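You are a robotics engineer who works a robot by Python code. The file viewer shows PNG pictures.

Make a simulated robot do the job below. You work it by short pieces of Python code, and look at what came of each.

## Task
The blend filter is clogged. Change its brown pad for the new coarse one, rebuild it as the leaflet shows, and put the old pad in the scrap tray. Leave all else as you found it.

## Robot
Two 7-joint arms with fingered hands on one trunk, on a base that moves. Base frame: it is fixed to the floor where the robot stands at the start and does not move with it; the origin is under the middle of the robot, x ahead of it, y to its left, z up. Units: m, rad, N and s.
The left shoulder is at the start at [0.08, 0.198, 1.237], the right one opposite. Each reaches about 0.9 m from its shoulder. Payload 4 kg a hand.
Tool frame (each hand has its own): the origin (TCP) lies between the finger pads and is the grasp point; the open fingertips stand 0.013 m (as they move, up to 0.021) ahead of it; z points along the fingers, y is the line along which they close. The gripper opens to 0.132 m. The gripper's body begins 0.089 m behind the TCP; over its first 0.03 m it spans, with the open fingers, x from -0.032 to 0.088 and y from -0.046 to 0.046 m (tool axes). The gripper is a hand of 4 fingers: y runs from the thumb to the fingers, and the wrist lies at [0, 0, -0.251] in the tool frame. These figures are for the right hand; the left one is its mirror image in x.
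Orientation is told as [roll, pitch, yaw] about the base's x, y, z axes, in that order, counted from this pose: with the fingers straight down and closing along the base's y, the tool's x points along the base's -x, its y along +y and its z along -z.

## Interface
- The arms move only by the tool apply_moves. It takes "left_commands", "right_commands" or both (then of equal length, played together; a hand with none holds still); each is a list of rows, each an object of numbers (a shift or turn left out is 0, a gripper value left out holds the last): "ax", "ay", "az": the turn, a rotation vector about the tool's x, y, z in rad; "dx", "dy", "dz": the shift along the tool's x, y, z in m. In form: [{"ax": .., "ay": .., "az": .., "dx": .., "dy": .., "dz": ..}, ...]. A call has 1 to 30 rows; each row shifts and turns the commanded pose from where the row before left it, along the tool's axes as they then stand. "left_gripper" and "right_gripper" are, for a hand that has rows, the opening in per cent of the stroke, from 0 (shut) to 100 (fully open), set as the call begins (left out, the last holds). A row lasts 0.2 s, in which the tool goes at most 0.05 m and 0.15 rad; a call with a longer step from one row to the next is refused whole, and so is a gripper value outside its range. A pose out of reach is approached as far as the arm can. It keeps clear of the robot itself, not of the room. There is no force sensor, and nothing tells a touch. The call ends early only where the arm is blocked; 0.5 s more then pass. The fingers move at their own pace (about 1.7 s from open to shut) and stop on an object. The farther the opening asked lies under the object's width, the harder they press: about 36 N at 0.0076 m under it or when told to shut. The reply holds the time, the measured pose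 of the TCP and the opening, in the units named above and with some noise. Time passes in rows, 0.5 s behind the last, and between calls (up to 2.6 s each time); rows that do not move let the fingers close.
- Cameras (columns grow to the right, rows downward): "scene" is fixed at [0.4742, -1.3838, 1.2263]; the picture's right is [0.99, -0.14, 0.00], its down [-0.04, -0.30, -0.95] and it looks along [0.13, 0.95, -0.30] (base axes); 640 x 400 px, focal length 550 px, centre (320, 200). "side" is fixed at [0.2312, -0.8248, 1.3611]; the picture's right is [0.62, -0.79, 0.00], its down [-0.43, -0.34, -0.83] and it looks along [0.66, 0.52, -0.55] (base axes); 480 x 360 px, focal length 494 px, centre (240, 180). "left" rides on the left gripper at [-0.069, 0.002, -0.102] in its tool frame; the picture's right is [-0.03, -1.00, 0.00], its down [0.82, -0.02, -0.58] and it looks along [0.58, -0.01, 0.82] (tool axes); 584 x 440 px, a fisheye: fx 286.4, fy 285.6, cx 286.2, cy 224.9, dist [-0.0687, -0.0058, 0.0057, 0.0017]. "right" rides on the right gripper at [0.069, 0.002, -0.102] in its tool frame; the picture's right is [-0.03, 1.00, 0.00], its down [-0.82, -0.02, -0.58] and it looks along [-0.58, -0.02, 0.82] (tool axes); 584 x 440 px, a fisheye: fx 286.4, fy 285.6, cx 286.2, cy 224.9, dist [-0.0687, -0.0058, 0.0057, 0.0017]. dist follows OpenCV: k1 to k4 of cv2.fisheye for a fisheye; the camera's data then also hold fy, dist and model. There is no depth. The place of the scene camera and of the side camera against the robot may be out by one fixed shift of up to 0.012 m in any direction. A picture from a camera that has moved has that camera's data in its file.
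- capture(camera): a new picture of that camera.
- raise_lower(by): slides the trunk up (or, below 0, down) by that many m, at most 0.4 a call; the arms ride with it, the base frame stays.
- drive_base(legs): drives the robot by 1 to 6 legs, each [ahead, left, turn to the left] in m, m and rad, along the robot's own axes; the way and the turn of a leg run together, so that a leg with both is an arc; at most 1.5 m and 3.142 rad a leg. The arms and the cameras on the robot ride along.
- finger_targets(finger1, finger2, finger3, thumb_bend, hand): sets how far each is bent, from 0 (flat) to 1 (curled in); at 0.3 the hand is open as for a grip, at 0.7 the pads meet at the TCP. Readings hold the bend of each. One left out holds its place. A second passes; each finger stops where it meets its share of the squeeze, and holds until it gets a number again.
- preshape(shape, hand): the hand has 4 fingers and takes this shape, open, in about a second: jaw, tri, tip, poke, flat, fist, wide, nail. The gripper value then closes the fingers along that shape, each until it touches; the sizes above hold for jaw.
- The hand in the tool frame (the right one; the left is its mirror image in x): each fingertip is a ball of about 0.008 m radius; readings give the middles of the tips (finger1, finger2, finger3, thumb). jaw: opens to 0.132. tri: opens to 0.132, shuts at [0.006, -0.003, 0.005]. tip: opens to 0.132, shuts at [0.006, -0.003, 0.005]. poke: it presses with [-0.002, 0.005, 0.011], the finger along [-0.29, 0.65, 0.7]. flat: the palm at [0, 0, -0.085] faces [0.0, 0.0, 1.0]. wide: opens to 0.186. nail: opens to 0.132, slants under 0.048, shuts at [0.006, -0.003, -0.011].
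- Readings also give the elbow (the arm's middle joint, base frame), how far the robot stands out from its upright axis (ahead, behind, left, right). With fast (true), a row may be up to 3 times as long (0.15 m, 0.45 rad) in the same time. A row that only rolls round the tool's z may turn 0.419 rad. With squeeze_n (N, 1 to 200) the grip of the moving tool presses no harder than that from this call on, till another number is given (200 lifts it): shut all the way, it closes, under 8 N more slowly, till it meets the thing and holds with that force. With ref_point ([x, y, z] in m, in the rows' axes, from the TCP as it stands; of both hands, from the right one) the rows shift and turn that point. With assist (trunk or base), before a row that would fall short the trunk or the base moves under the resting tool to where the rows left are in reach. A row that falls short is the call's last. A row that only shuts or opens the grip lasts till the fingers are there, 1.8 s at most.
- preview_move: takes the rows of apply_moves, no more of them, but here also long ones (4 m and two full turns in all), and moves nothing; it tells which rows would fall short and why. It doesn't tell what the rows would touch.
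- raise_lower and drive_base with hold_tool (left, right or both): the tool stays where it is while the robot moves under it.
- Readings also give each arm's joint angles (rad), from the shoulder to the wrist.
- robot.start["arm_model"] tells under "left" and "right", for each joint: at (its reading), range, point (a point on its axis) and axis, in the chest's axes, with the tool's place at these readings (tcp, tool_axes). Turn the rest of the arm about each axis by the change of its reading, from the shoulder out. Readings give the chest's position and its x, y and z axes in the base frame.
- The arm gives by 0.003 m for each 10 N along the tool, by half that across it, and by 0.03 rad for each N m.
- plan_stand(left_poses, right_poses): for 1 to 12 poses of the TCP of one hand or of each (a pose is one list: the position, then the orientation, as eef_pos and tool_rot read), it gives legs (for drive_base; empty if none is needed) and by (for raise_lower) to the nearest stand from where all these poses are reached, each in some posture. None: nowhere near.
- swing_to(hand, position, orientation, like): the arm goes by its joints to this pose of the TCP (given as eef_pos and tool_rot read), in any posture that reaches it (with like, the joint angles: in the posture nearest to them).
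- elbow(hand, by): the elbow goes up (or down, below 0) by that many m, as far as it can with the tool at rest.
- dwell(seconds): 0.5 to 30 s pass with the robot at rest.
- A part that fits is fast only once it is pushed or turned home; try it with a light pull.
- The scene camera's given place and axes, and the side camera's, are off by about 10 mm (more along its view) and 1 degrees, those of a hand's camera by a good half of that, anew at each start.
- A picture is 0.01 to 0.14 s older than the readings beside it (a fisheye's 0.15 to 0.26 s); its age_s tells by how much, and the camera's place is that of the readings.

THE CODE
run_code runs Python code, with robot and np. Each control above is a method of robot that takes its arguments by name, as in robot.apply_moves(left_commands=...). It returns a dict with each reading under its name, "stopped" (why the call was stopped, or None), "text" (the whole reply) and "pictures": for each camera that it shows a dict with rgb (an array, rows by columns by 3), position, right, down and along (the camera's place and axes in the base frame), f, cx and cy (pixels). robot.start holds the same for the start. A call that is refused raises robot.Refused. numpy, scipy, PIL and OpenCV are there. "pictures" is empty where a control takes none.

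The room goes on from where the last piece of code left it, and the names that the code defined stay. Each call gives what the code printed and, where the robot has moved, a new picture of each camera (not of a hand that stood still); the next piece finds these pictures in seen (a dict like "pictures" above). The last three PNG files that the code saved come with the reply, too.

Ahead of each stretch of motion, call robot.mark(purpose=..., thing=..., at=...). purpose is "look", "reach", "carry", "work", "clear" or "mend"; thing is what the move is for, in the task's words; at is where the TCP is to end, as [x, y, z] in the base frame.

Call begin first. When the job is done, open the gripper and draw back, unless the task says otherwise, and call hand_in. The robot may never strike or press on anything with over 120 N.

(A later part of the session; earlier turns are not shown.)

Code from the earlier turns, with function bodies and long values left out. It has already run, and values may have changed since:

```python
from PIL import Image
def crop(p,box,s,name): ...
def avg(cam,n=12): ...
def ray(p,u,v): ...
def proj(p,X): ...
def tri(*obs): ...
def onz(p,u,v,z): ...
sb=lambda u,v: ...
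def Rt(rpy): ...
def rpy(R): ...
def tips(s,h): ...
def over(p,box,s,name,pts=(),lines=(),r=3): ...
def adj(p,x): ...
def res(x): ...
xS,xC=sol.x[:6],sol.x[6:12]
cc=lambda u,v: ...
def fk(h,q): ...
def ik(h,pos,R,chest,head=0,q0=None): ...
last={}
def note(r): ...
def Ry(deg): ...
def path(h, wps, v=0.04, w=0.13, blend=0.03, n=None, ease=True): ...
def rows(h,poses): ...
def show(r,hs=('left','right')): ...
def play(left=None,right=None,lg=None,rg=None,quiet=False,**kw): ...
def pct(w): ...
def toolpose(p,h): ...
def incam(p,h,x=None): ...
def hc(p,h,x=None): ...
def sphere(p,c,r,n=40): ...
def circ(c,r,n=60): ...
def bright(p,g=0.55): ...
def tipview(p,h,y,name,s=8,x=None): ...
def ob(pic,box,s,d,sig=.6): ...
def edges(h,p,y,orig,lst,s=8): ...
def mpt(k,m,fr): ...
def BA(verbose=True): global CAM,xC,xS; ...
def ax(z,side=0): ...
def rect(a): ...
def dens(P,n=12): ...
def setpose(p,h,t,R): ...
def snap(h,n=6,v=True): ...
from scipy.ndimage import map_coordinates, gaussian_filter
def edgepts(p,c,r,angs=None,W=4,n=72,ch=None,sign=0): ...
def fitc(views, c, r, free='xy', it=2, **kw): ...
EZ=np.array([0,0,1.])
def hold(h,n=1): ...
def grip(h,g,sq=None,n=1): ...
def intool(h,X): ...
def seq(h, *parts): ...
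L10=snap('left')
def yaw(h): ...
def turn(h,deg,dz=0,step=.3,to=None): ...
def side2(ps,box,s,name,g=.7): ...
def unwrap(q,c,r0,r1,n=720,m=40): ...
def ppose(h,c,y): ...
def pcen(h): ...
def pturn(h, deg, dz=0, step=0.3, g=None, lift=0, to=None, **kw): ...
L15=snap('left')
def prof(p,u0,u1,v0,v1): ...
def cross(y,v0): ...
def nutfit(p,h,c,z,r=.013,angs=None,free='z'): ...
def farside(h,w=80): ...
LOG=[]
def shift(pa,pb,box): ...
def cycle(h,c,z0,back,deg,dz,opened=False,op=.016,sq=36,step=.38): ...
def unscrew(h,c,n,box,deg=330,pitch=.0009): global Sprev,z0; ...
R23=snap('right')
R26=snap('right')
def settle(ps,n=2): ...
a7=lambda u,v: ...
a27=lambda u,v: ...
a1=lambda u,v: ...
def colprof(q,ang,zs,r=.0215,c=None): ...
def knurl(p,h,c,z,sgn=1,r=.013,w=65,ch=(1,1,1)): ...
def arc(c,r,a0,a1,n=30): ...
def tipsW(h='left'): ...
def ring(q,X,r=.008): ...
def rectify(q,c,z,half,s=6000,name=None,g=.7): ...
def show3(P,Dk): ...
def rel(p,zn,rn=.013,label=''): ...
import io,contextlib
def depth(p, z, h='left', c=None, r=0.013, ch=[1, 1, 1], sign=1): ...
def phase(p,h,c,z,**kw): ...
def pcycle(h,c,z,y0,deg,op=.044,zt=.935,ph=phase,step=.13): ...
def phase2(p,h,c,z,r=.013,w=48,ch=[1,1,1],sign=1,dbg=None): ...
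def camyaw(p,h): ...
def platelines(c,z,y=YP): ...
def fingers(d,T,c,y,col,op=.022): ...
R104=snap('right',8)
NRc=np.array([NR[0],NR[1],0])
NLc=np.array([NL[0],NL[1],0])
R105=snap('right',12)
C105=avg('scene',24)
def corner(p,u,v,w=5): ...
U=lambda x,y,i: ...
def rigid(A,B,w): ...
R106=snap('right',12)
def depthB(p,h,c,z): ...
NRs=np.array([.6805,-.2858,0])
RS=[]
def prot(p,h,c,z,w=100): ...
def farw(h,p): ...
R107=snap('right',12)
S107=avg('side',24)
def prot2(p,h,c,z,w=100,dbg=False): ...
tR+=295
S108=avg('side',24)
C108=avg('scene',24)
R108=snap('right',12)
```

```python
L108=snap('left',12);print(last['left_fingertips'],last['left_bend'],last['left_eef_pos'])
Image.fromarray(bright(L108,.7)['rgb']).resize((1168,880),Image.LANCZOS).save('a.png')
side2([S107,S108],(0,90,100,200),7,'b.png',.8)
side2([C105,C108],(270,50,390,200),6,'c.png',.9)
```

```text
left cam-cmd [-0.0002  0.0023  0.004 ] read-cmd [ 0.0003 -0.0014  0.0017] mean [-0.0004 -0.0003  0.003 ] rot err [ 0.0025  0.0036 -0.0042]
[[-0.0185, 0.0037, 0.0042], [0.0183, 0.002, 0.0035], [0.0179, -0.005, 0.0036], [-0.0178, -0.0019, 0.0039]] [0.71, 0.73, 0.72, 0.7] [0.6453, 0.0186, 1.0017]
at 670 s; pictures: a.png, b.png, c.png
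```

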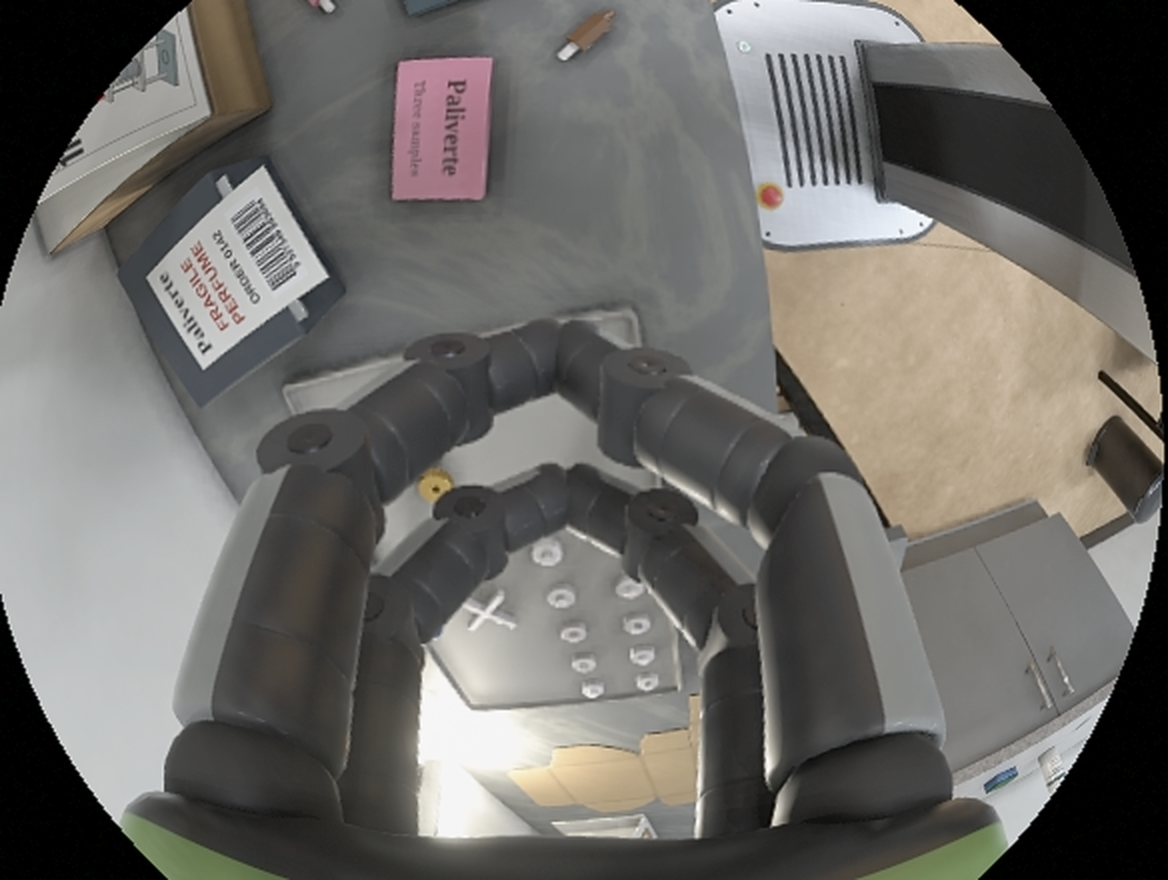

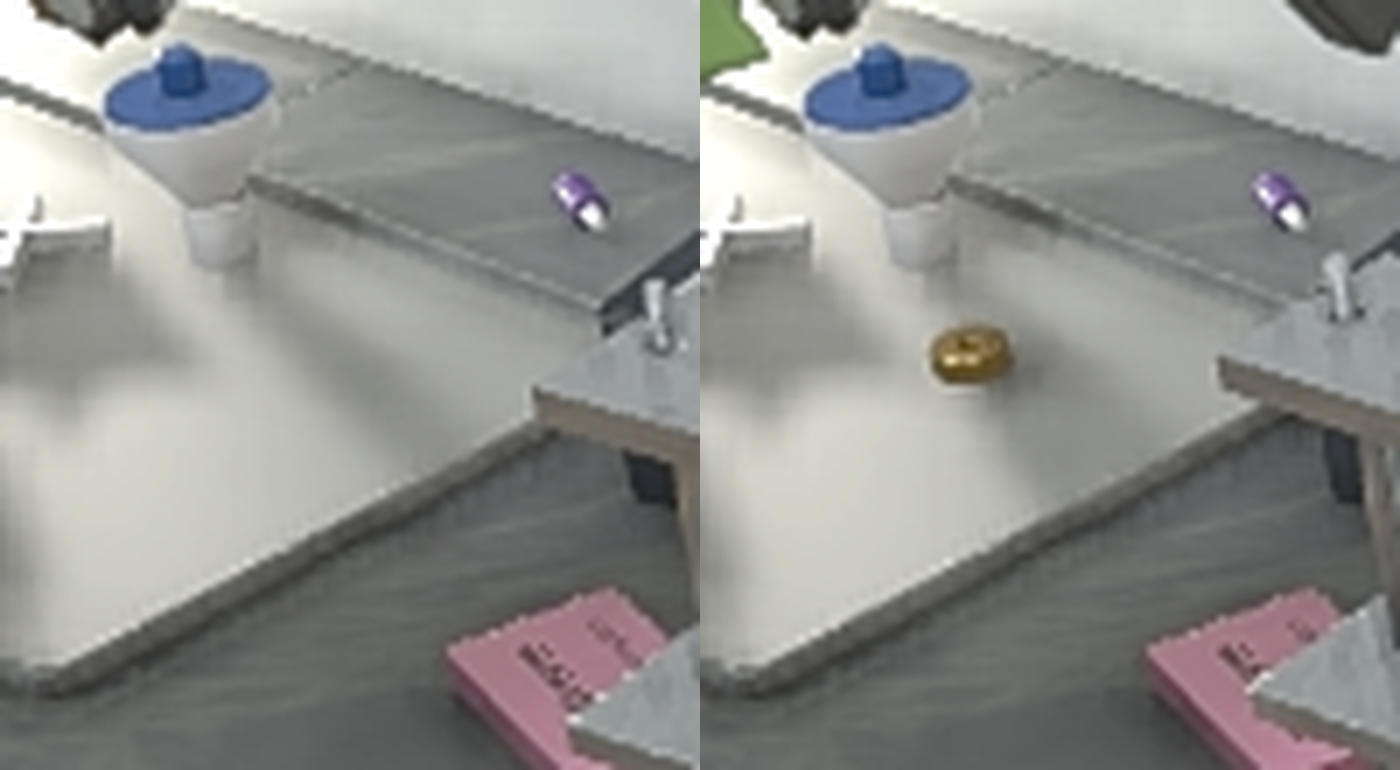

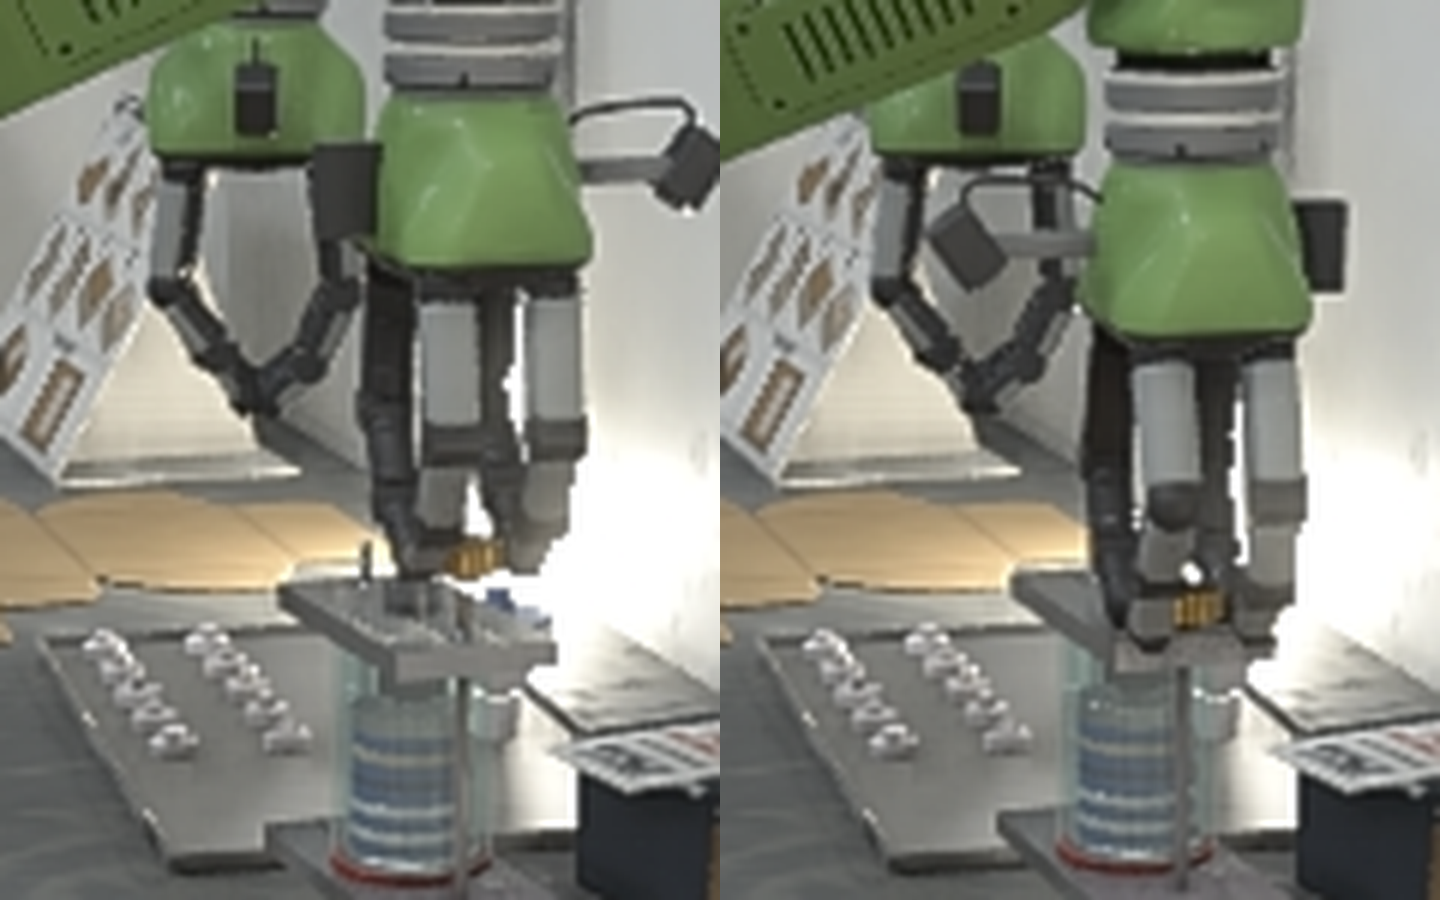

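```python
robot.mark(purpose='mend',thing='right brass nut',at=[.6805,-.2858,.986])
r=play(right=settle(path('right',[(NRs+EZ*.9845,None)],v=.002,ease=False),2));print(r['right_fingertips'],r['right_bend'])
R109=snap('right',12);S109=avg('side',24)
side2([S108,S109],(55,100,195,280),5,'a.png',.7)
Image.fromarray(bright(R109,.7)['rgb']).resize((1168,880),Image.LANCZOS).save('c.png')
```

```text
t 671.9 stopped None chest [0.2118, -0.0379, 1.353]
  right [0.6819, -0.283, 0.9842] [0.004, -0.002, 0.083] w 0.0199 cmd [ 0.6805 -0.2858  0.9845] q [0.257, -0.513, 1.543, 0.941, 2.096, 2.585, 0.279]
[[0.0175, 0.018, 0.0062], [-0.0187, 0.0177, 0.0056], [-0.0179, -0.0185, 0.0058], [0.0188, -0.0183, 0.0055]] [0.64, 0.64, 0.64, 0.64]
right cam-cmd [ 0.0001  0.0018 -0.0005] read-cmd [ 0.0014  0.0028 -0.0003] mean [0.0004 0.0001 0.0015] rot err [ 0.0054 -0.0021 -0.0043]
at 673 s; pictures: scene, right, side, a.png, c.png
```

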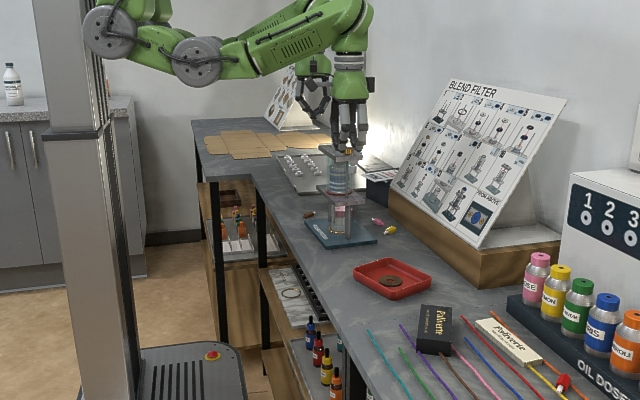

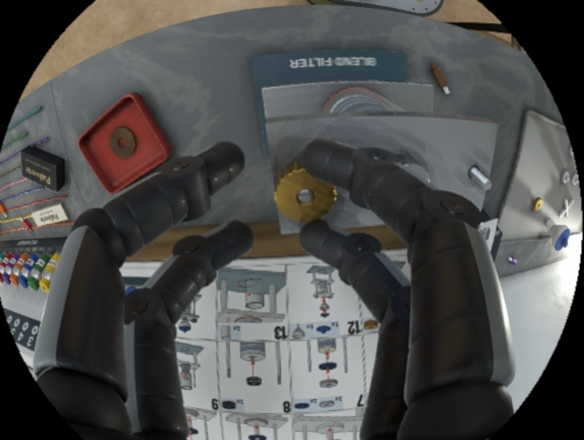

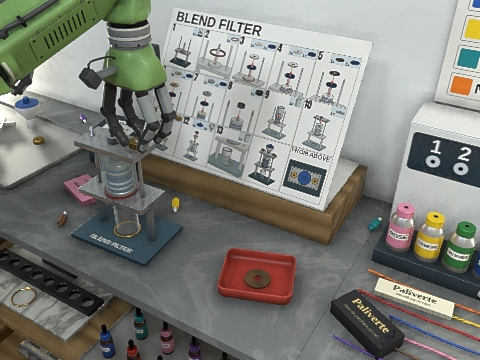

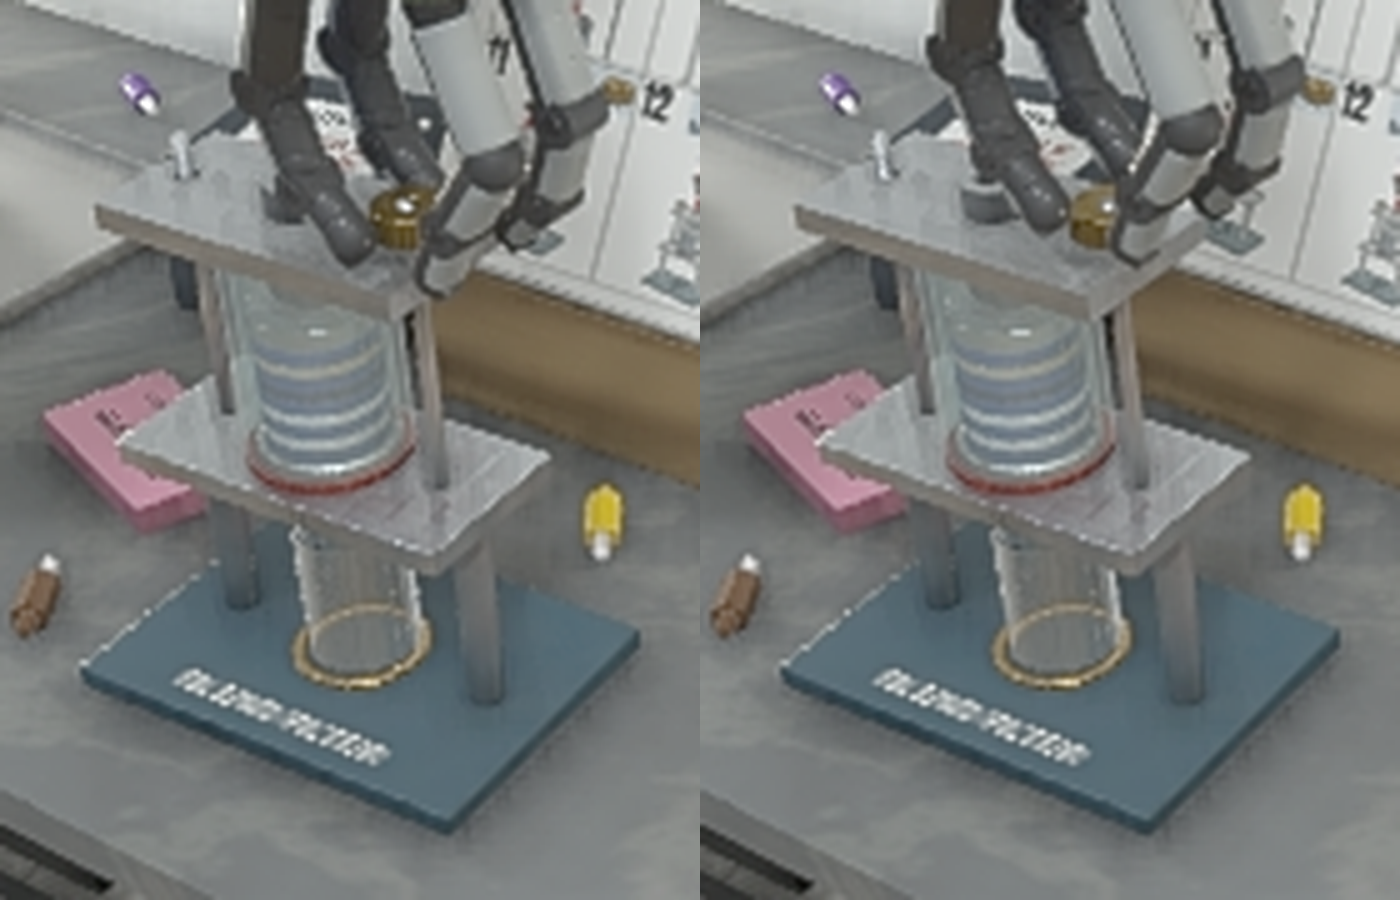

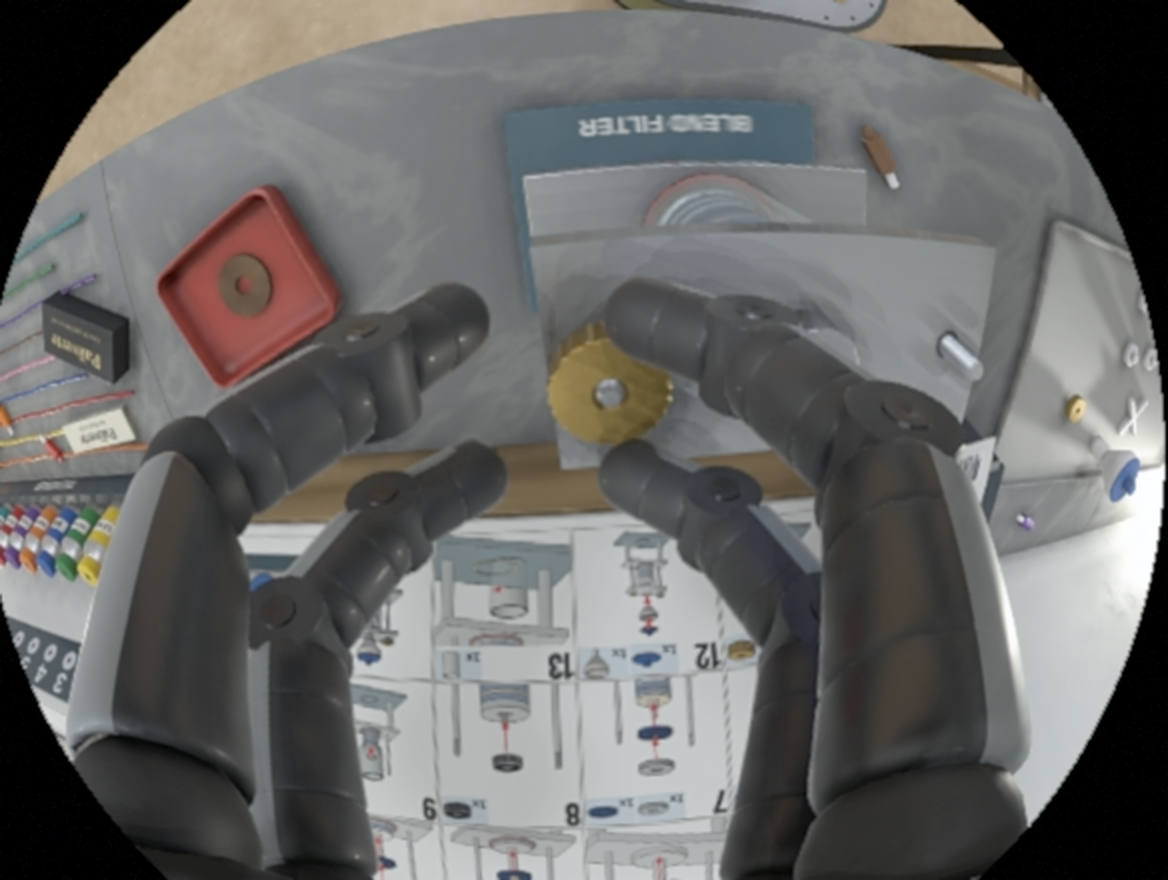

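```python
L110=snap('left',8);R110=snap('right',8);S110=adj(avg('side'),xS)
crop(bright(L110,.8),(0,0,584,440),2,'a.png');crop(bright(R110,.8),(0,0,584,440),2,'b.png');crop(S110,(0,0,480,360),2.5,'c.png')
```

```text
left cam-cmd [0.0006 0.001  0.0037] read-cmd [ 0.0007 -0.0009  0.0024] mean [-0.0003 -0.0002  0.0031] rot err [ 0.0015  0.0049 -0.0027]
right cam-cmd [ 0.0003  0.0014 -0.0002] read-cmd [ 0.0014  0.0028 -0.0003] mean [0.0006 0.0002 0.0014] rot err [ 0.0051 -0.0025 -0.0046]
at 677 s; pictures: a.png, b.png, c.png
```

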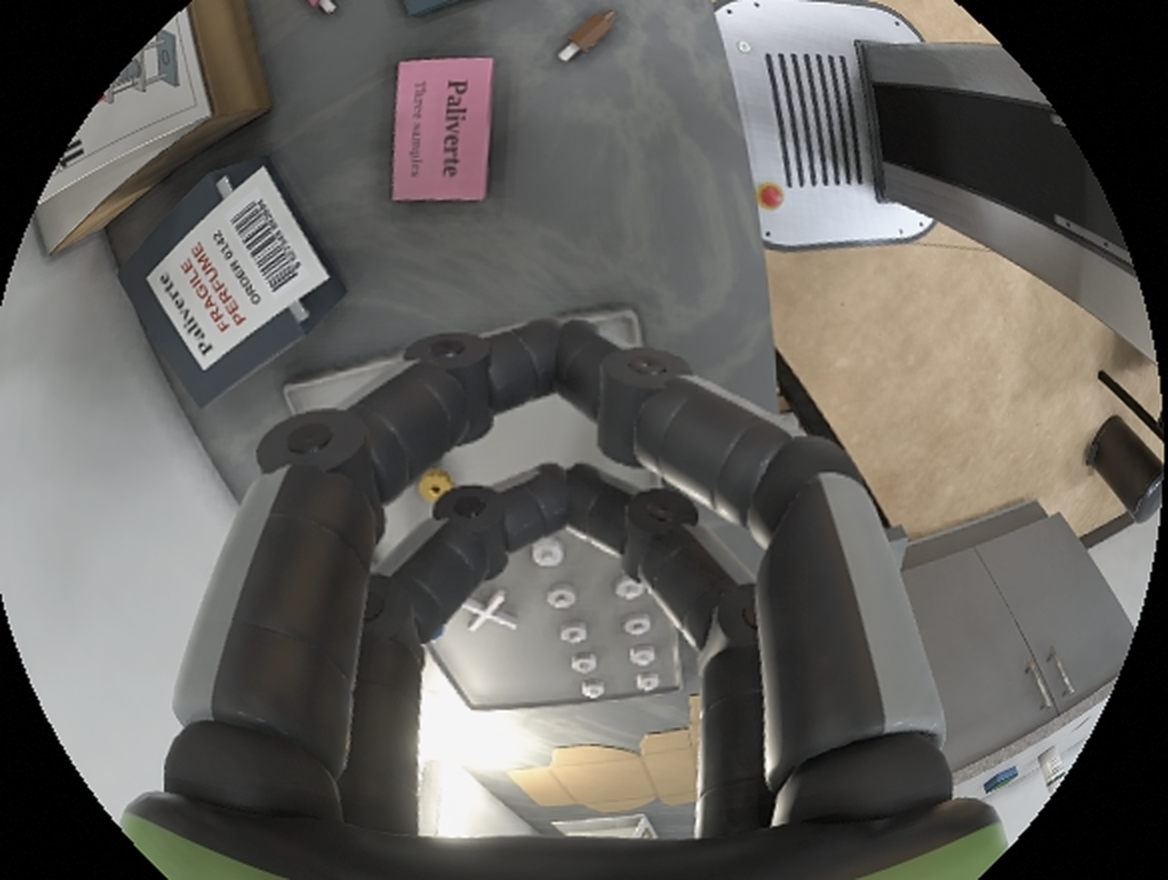

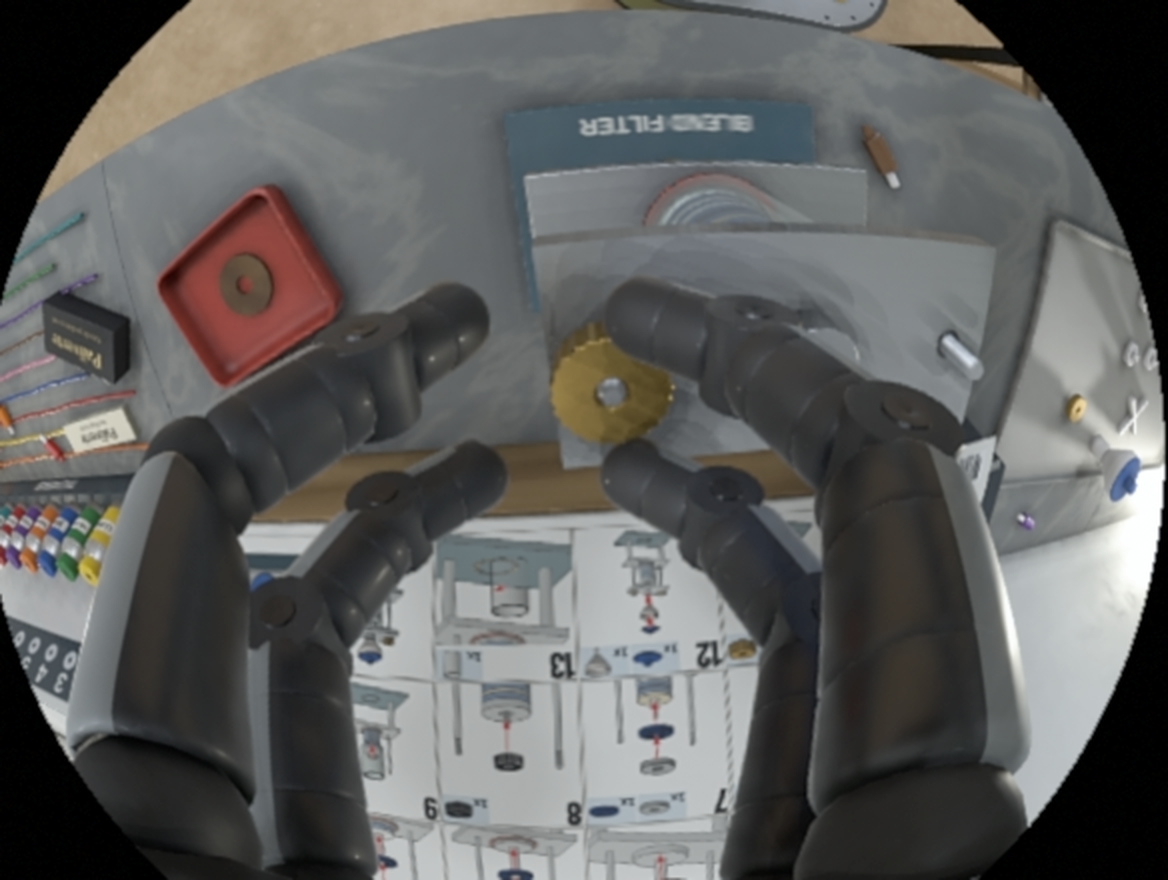

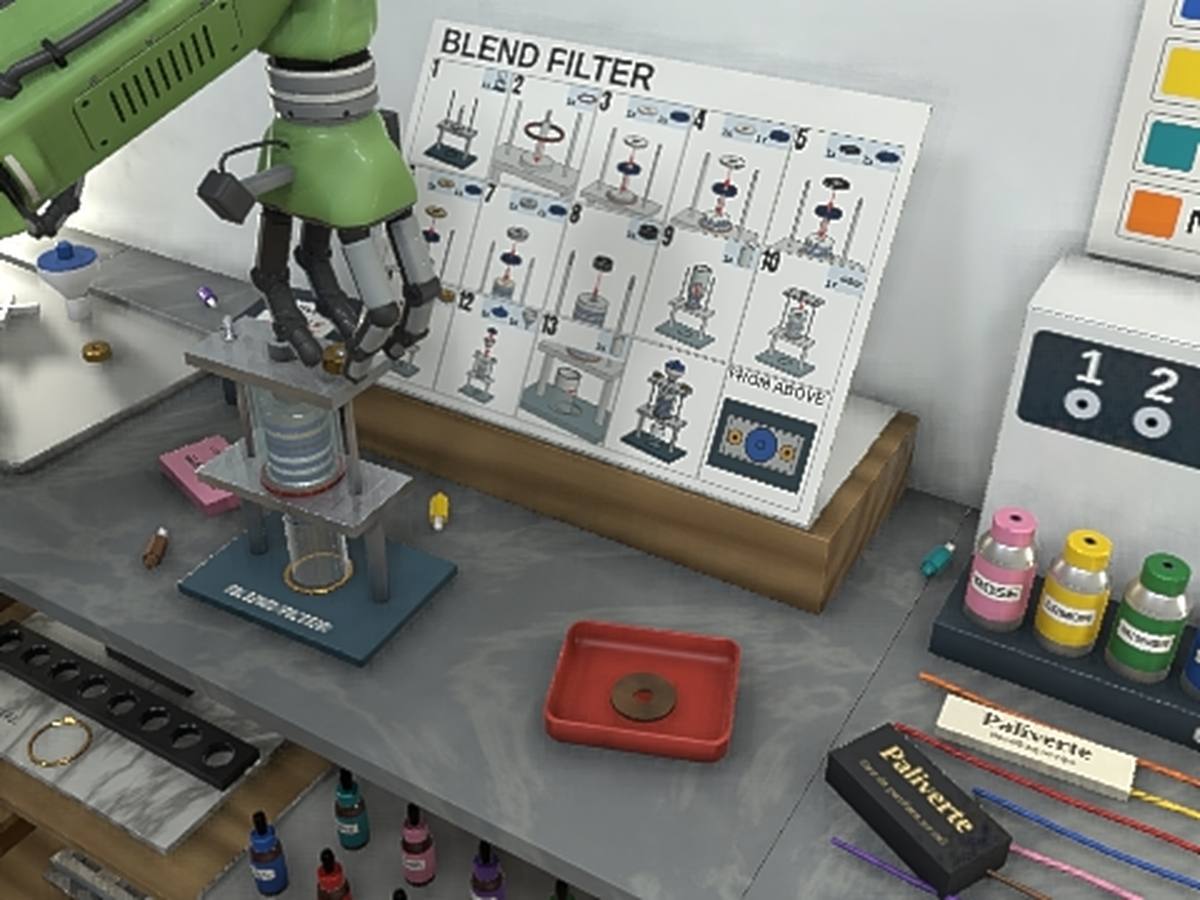

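```python
qR=hc(R110,'right');qL=hc(L110,'left')
crop(bright(R110,.8),(250,90,520,250),4.5,'a.png')
crop(bright(L110,.8),(190,215,250,275),14,'b.png')
crop(S110,(0,90,180,230),6,'c.png')
print(onz(qR,305,197,.9707),onz(qR,487,185,.9707))
print(tri((qL,217,242),(S110,39,139),(qR,538,204)))
print(onz(qL,217,242,.775),onz(S110,39,139,.775))
```

```text
[ 0.6825 -0.2727  0.9707] [ 0.6657 -0.1759  0.9707]
(array([0.7613, 0.1936, 0.7819]), [0.0007, 0.0012, 0.0014])
[0.7645 0.1996 0.775 ] [0.7686 0.2052 0.775 ]
at 677 s; pictures: a.png, b.png, c.png
```

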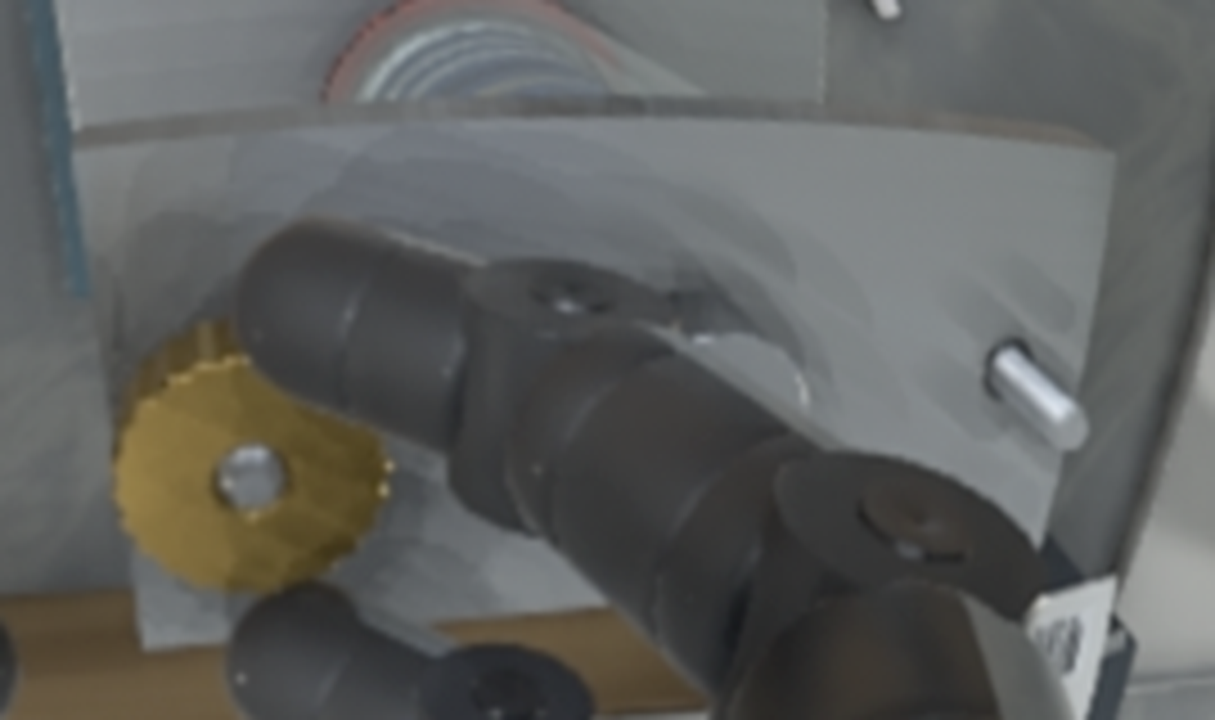

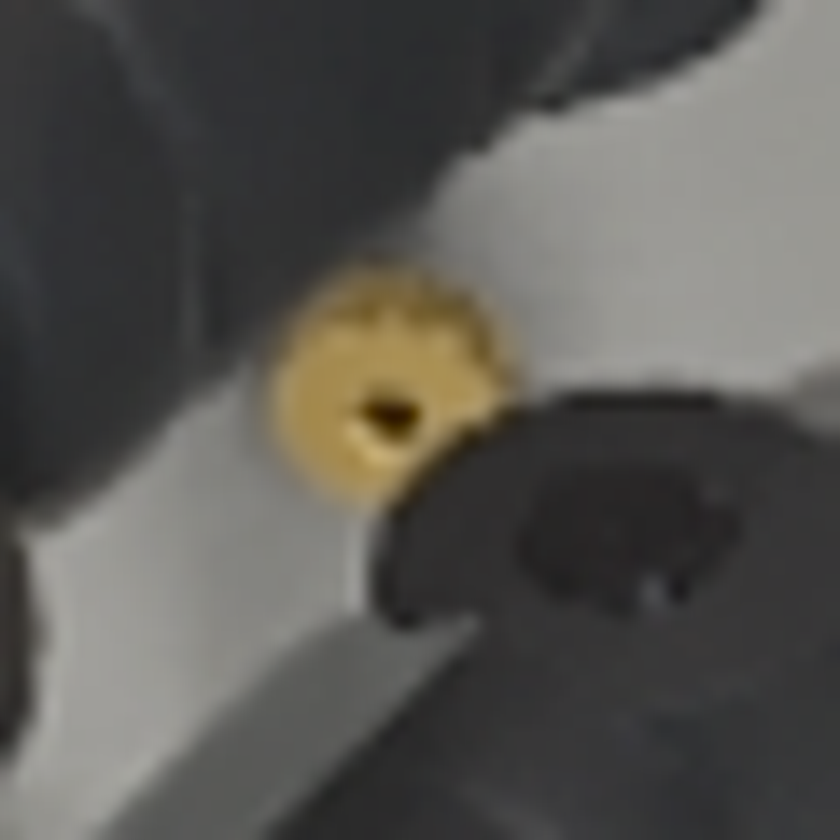

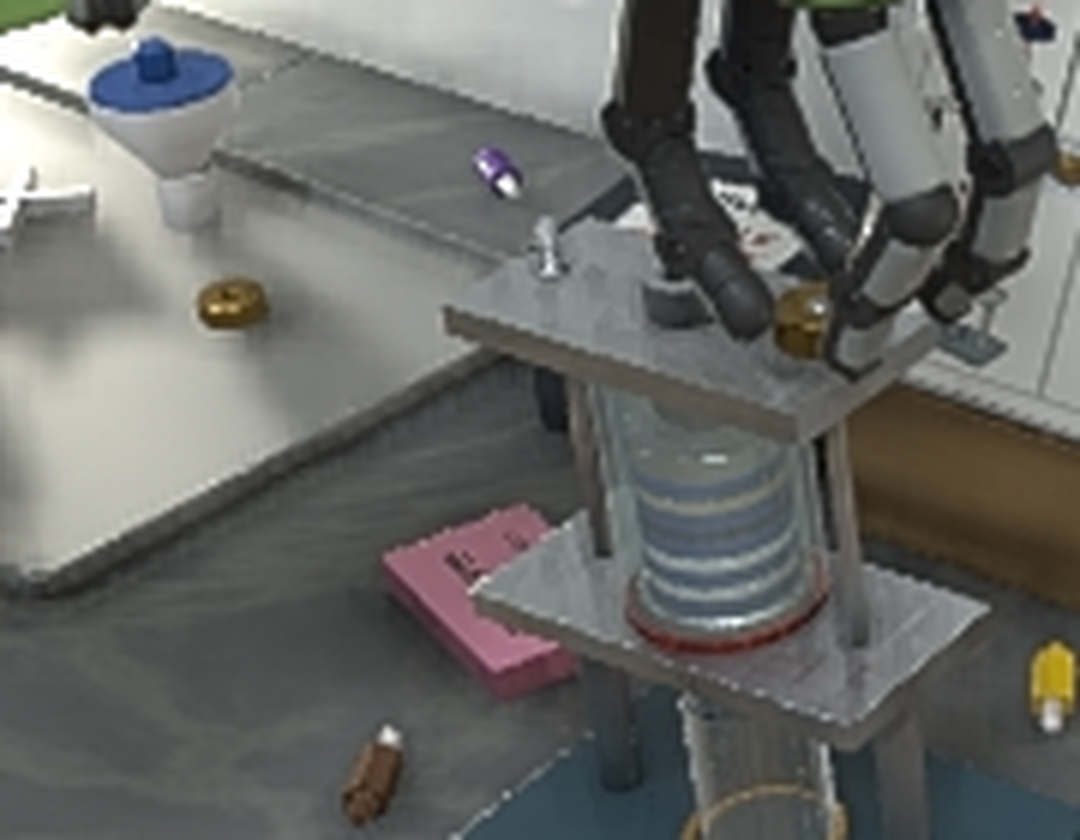

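```python
c=np.array([.6825,-.2727,0])
an=np.r_[-125:-40:4., -20:10:4., 40:110:4.]
for fr in ('xy','xyz'):
    x=fitc([(qR,an)],c+EZ*.9686,.013,fr,W=4,ch=[1,0,-1],sign=-1,it=3)
x=fitc([(qR,an)],c+EZ*.9686,.013,'xy',W=4,ch=[1,0,-1],sign=-1,it=3)
print(prot2(R110,'right',np.array([*x[:2],0]),.9686))
t,R=toolpose(R110,'right');print(t)
# plate corners
cor=[(250+78/4.5-.5,90+150/4.5-.5),(250+1116/4.5-.5,90+152/4.5-.5),(250+141/4.5-.5,90+650/4.5-.5)]
P=np.array([onz(qR,*u,.955) for u in cor]);print(P,np.linalg.norm(P[1]-P[0]),np.linalg.norm(P[2]-P[0]),np.degrees(np.arctan2(*(P[1]-P[0])[[1,0]])),(P[1]+P[2])/2)
print('left rod tip',onz(qR,250+1070/4.5-.5,90+428/4.5-.5,.9707),'hole',onz(qR,250+1010/4.5-.5,90+366/4.5-.5,.955))
over(bright(qR,.8),(265,155,345,235),12,'a.png',pts=[x[:3],x[:3]+EZ*.0036],lines=[circ(x[:3],.013),circ(x[:3]-EZ*.0126,.013)])
print([ (np.round(a['cmd'],4),round(np.degrees(rpy(toolpose(a,'right')[1])[2]))) for a,b in LOG[-5:]])
```

```text
fit [ 0.6838 -0.2723  0.9686  0.013 ] n 48 med 0.22
fit [ 0.6805 -0.2728  0.9732  0.013 ] n 48 med 0.1
fit [ 0.6838 -0.2723  0.9686  0.013 ] n 48 med 0.22
-2.2
[ 0.6805 -0.2858  0.9845]
[[ 0.6546 -0.2909  0.955 ]
 [ 0.6327 -0.1665  0.955 ]
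 [ 0.7154 -0.2814  0.955 ]] 0.12630686700166824 0.06150099487221882 99.9778809853281 [ 0.6741 -0.224   0.955 ]
left rod tip [ 0.6654 -0.1758  0.9707] hole [ 0.6651 -0.1751  0.955 ]
[(array([ 0.6712, -0.2379,  0.9363]), -32), (array([ 0.6712, -0.2379,  0.9362]), -31), (array([ 0.6712, -0.2379,  0.9362]), -32), (array([ 0.6805, -0.2858,  0.9728]), -170), (array([ 0.6805, -0.2858,  0.9719]), -170)]
at 677 s; pictures: a.png
```

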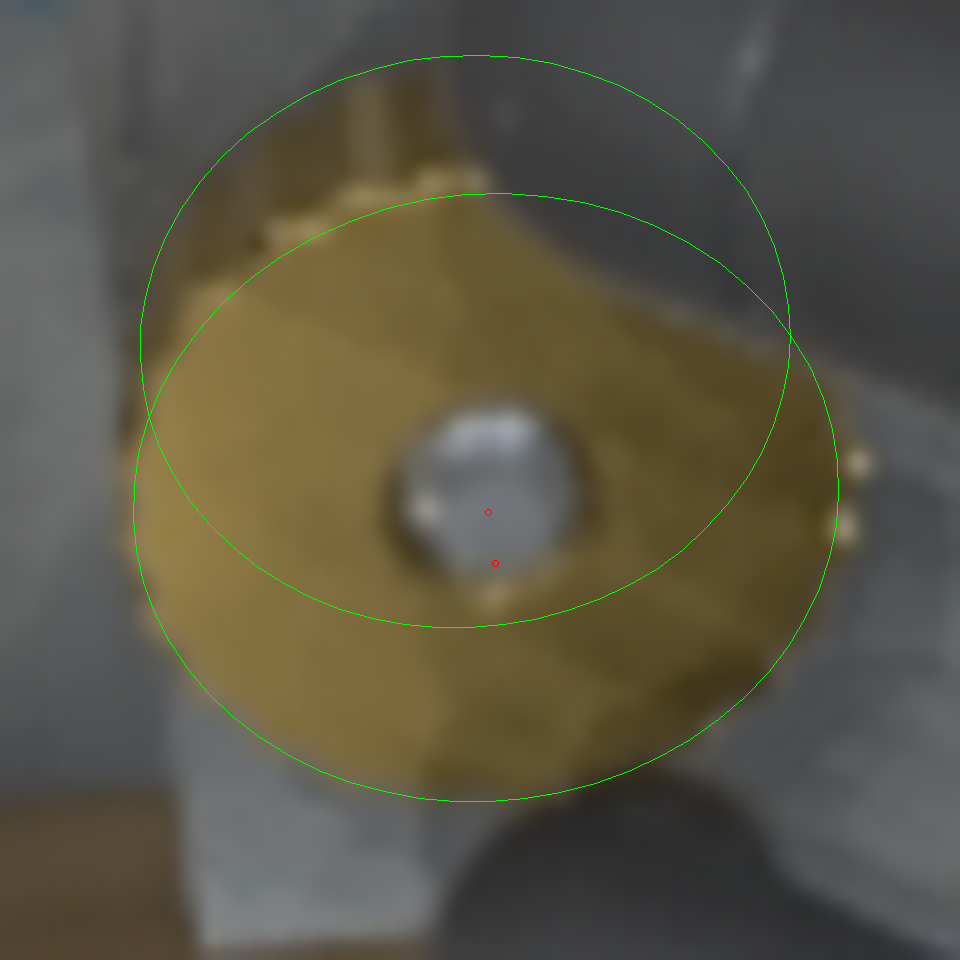

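```python
def nutcrop(p,h,c,z,s=12,hw=40,g=.8):
    q=hc(p,h);u,v=proj(q,c*[1,1,0]+EZ*z)[0];u=int(round(u));v=int(round(v));return over(bright(q,g),(u-hw,v-hw,u+hw,v+hw),s,None)
names=[k for k in globals() if re.fullmatch(r'R\d+[a-z]?',k)] if 're' in globals() else None
import re
names=sorted([k for k in list(globals()) if re.fullmatch(r'R\d+[a-z]?',k) and isinstance(globals()[k],dict)],key=lambda s:int(re.findall(r'\d+',s)[0]))
for k in names:
    p=globals()[k]
    try:
        t,R=toolpose(p,'right');print(k,t,round(np.degrees(rpy(R)[2])))
    except Exception as e: print(k,e)
```

```text
R1 [ 0.6965 -0.4171  1.0403] 103
R4 [ 0.6967 -0.4166  1.0407] 103
R9 [ 0.6967 -0.4166  1.0407] 103
R10 [ 0.6967 -0.4166  1.0407] 103
R11 [ 0.6967 -0.4166  1.0407] 103
R12 [ 0.6967 -0.4166  1.0407] 103
R14 [ 0.6967 -0.4166  1.0407] 103
R16 [ 0.6967 -0.4166  1.0407] 103
R17 [ 0.6967 -0.4166  1.0407] 103
R18 [ 0.6967 -0.4166  1.0407] 103
R21 [ 0.6967 -0.4166  1.0407] 103
R22 [ 0.6967 -0.4166  1.0407] 103
R23 [ 0.6629 -0.2861  1.    ] 5
R24 [ 0.6624 -0.2879  0.972 ] 5
R25 [ 0.6624 -0.2879  0.972 ] 5
R26 [ 0.663  -0.2879  0.9703] 5
R27 [ 0.6981 -0.2917  0.9708] 163
R28 [ 0.6809 -0.2863  1.    ] -170
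R29 [ 0.655  -0.388   0.7725] 103
R30 [ 0.655  -0.388   0.7775] 103
R31 [ 0.655  -0.388   0.7775] 103
R32 [ 0.695 -0.405  0.96 ] 103
R33 [ 0.695 -0.405  0.96 ] 103
R38 [ 0.695 -0.405  0.96 ] 103
R39 [ 0.695 -0.405  0.96 ] 103
R51 [ 0.695 -0.405  0.96 ] 103
R60 [ 0.695 -0.405  0.96 ] 103
R61 [ 0.695 -0.405  0.96 ] 103
R64 [ 0.695 -0.405  0.96 ] 103
R66 [ 0.695 -0.405  0.96 ] 103
R67 [ 0.6707 -0.2374  0.945 ] 103
R69 [ 0.6701 -0.2393  0.9155] 102
R70 [ 0.6701 -0.2393  0.9215] 102
R71 [ 0.6699 -0.2383  0.9122] 102
R72 [ 0.6699 -0.2383  0.9192] 102
R73 [ 0.7278 -0.487   0.7835] 30
R74 [ 0.7278 -0.487   0.7805] 30
R75 [ 0.695 -0.405  0.96 ] 102
R76 [ 0.695 -0.405  0.96 ] 102
R77 [ 0.695 -0.405  0.96 ] 102
R80 [ 0.695 -0.405  0.96 ] 102
R81 [ 0.695 -0.405  0.96 ] 102
R82 [ 0.695 -0.405  0.96 ] 102
R85 [ 0.695 -0.405  0.96 ] 102
R88 [ 0.695 -0.405  0.96 ] 102
R89 [ 0.695 -0.405  0.96 ] 102
R91 [ 0.695 -0.405  0.96 ] 102
R93 [ 0.695 -0.405  0.96 ] 102
R94 [ 0.695 -0.405  0.96 ] 102
R95 [ 0.695 -0.405  0.96 ] 102
R96 [ 0.695 -0.405  0.96 ] 102
R99 [ 0.695 -0.405  0.96 ] 102
R100 [ 0.695 -0.405  0.96 ] 102
R101 [ 0.695 -0.405  0.96 ] 102
R102 [ 0.695 -0.405  0.96 ] 102
R103 [ 0.6761 -0.3852  0.7757] 102
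R104 [ 0.676  -0.3848  0.7744] 102
R105 [ 0.6809 -0.2863  0.993 ] -172
R106 [ 0.6796 -0.2848  0.9775] -172
R107 [ 0.6805 -0.2858  0.9709] 155
R108 [ 0.6805 -0.2858  0.9704] 5
R109 [ 0.6805 -0.2858  0.9845] 5
R110 [ 0.6805 -0.2858  0.9845] 5
at 677 s; pictures: none, as the robot has not moved
```

```python
c0=np.array([.6805,-.2858,0])
ims=[nutcrop(R23,'right',c0,.9686,7),nutcrop(R26,'right',c0,.9686,7),nutcrop(R108,'right',c0+[0,.004,0],.9686,7),nutcrop(R110,'right',c,.9686,7),nutcrop(R107,'right',c0,.9686,7),nutcrop(LOG[-1][1],'right',c0,.9686,7)]
W=Image.new('RGB',(560*3,1120))
for i,m in enumerate(ims): W.paste(m,(560*(i%3),560*(i//3)))
W.save('a.png')
```

```text
at 677 s; pictures: a.png
```

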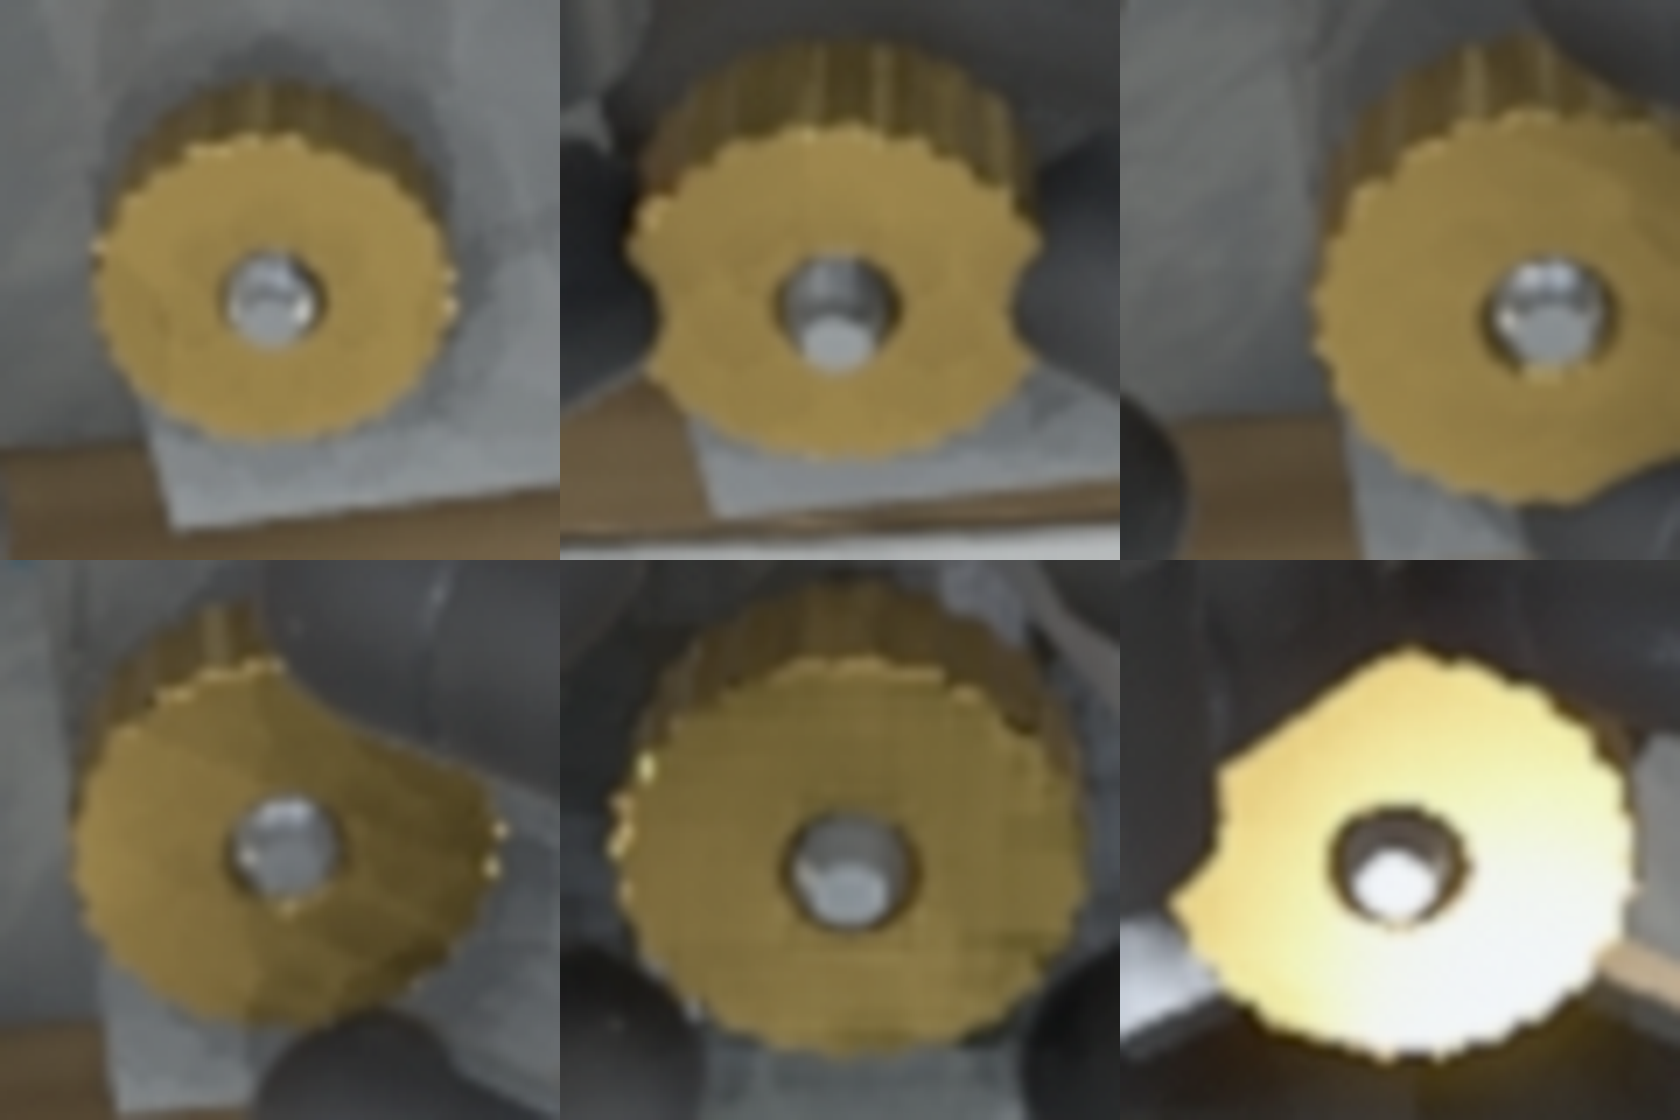

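```python
names=sorted([k for k in list(globals()) if re.fullmatch(r'L\d+[a-z]?',k) and isinstance(globals()[k],dict)],key=lambda s:int(re.findall(r'\d+',s)[0]))
for k in names[-12:]:
    p=globals()[k];t,R=toolpose(p,'left');print(k,t,round(np.degrees(rpy(R)[2])))
ims=[over(bright(globals()[k],.8),(200,120,380,300),3,None) for k in names[-7:-1]]+[over(bright(p,.8),(200,120,380,300),3,None) for p in (R104,R105,R106)]
W=Image.new('RGB',(540*3,540*3))
for i,m in enumerate(ims): W.paste(m,(540*(i%3),540*(i//3)))
W.save('a.png')
crop(bright(R23,.8),(220,70,520,270),4,'b.png')
```

```text
L95 [ 0.671  -0.2368  0.9358] 102
L96 [ 0.671  -0.2368  0.9358] 102
L97 [0.785  0.182  0.7778] 102
L98 [0.785  0.182  0.7778] 102
L99 [ 0.6708 -0.2373  0.992 ] 102
L100 [ 0.6709 -0.2366  0.972 ] 102
L101 [ 0.6709 -0.2366  0.9545] 102
L102 [ 0.6709 -0.2366  0.9545] 102
L103 [0.6467 0.1375 0.779 ] -175
L104 [0.647  0.1361 0.7772] -175
L108 [0.645 0.02  1.   ] -98
L110 [0.645 0.02  1.   ] -98
at 677 s; pictures: a.png, b.png
```

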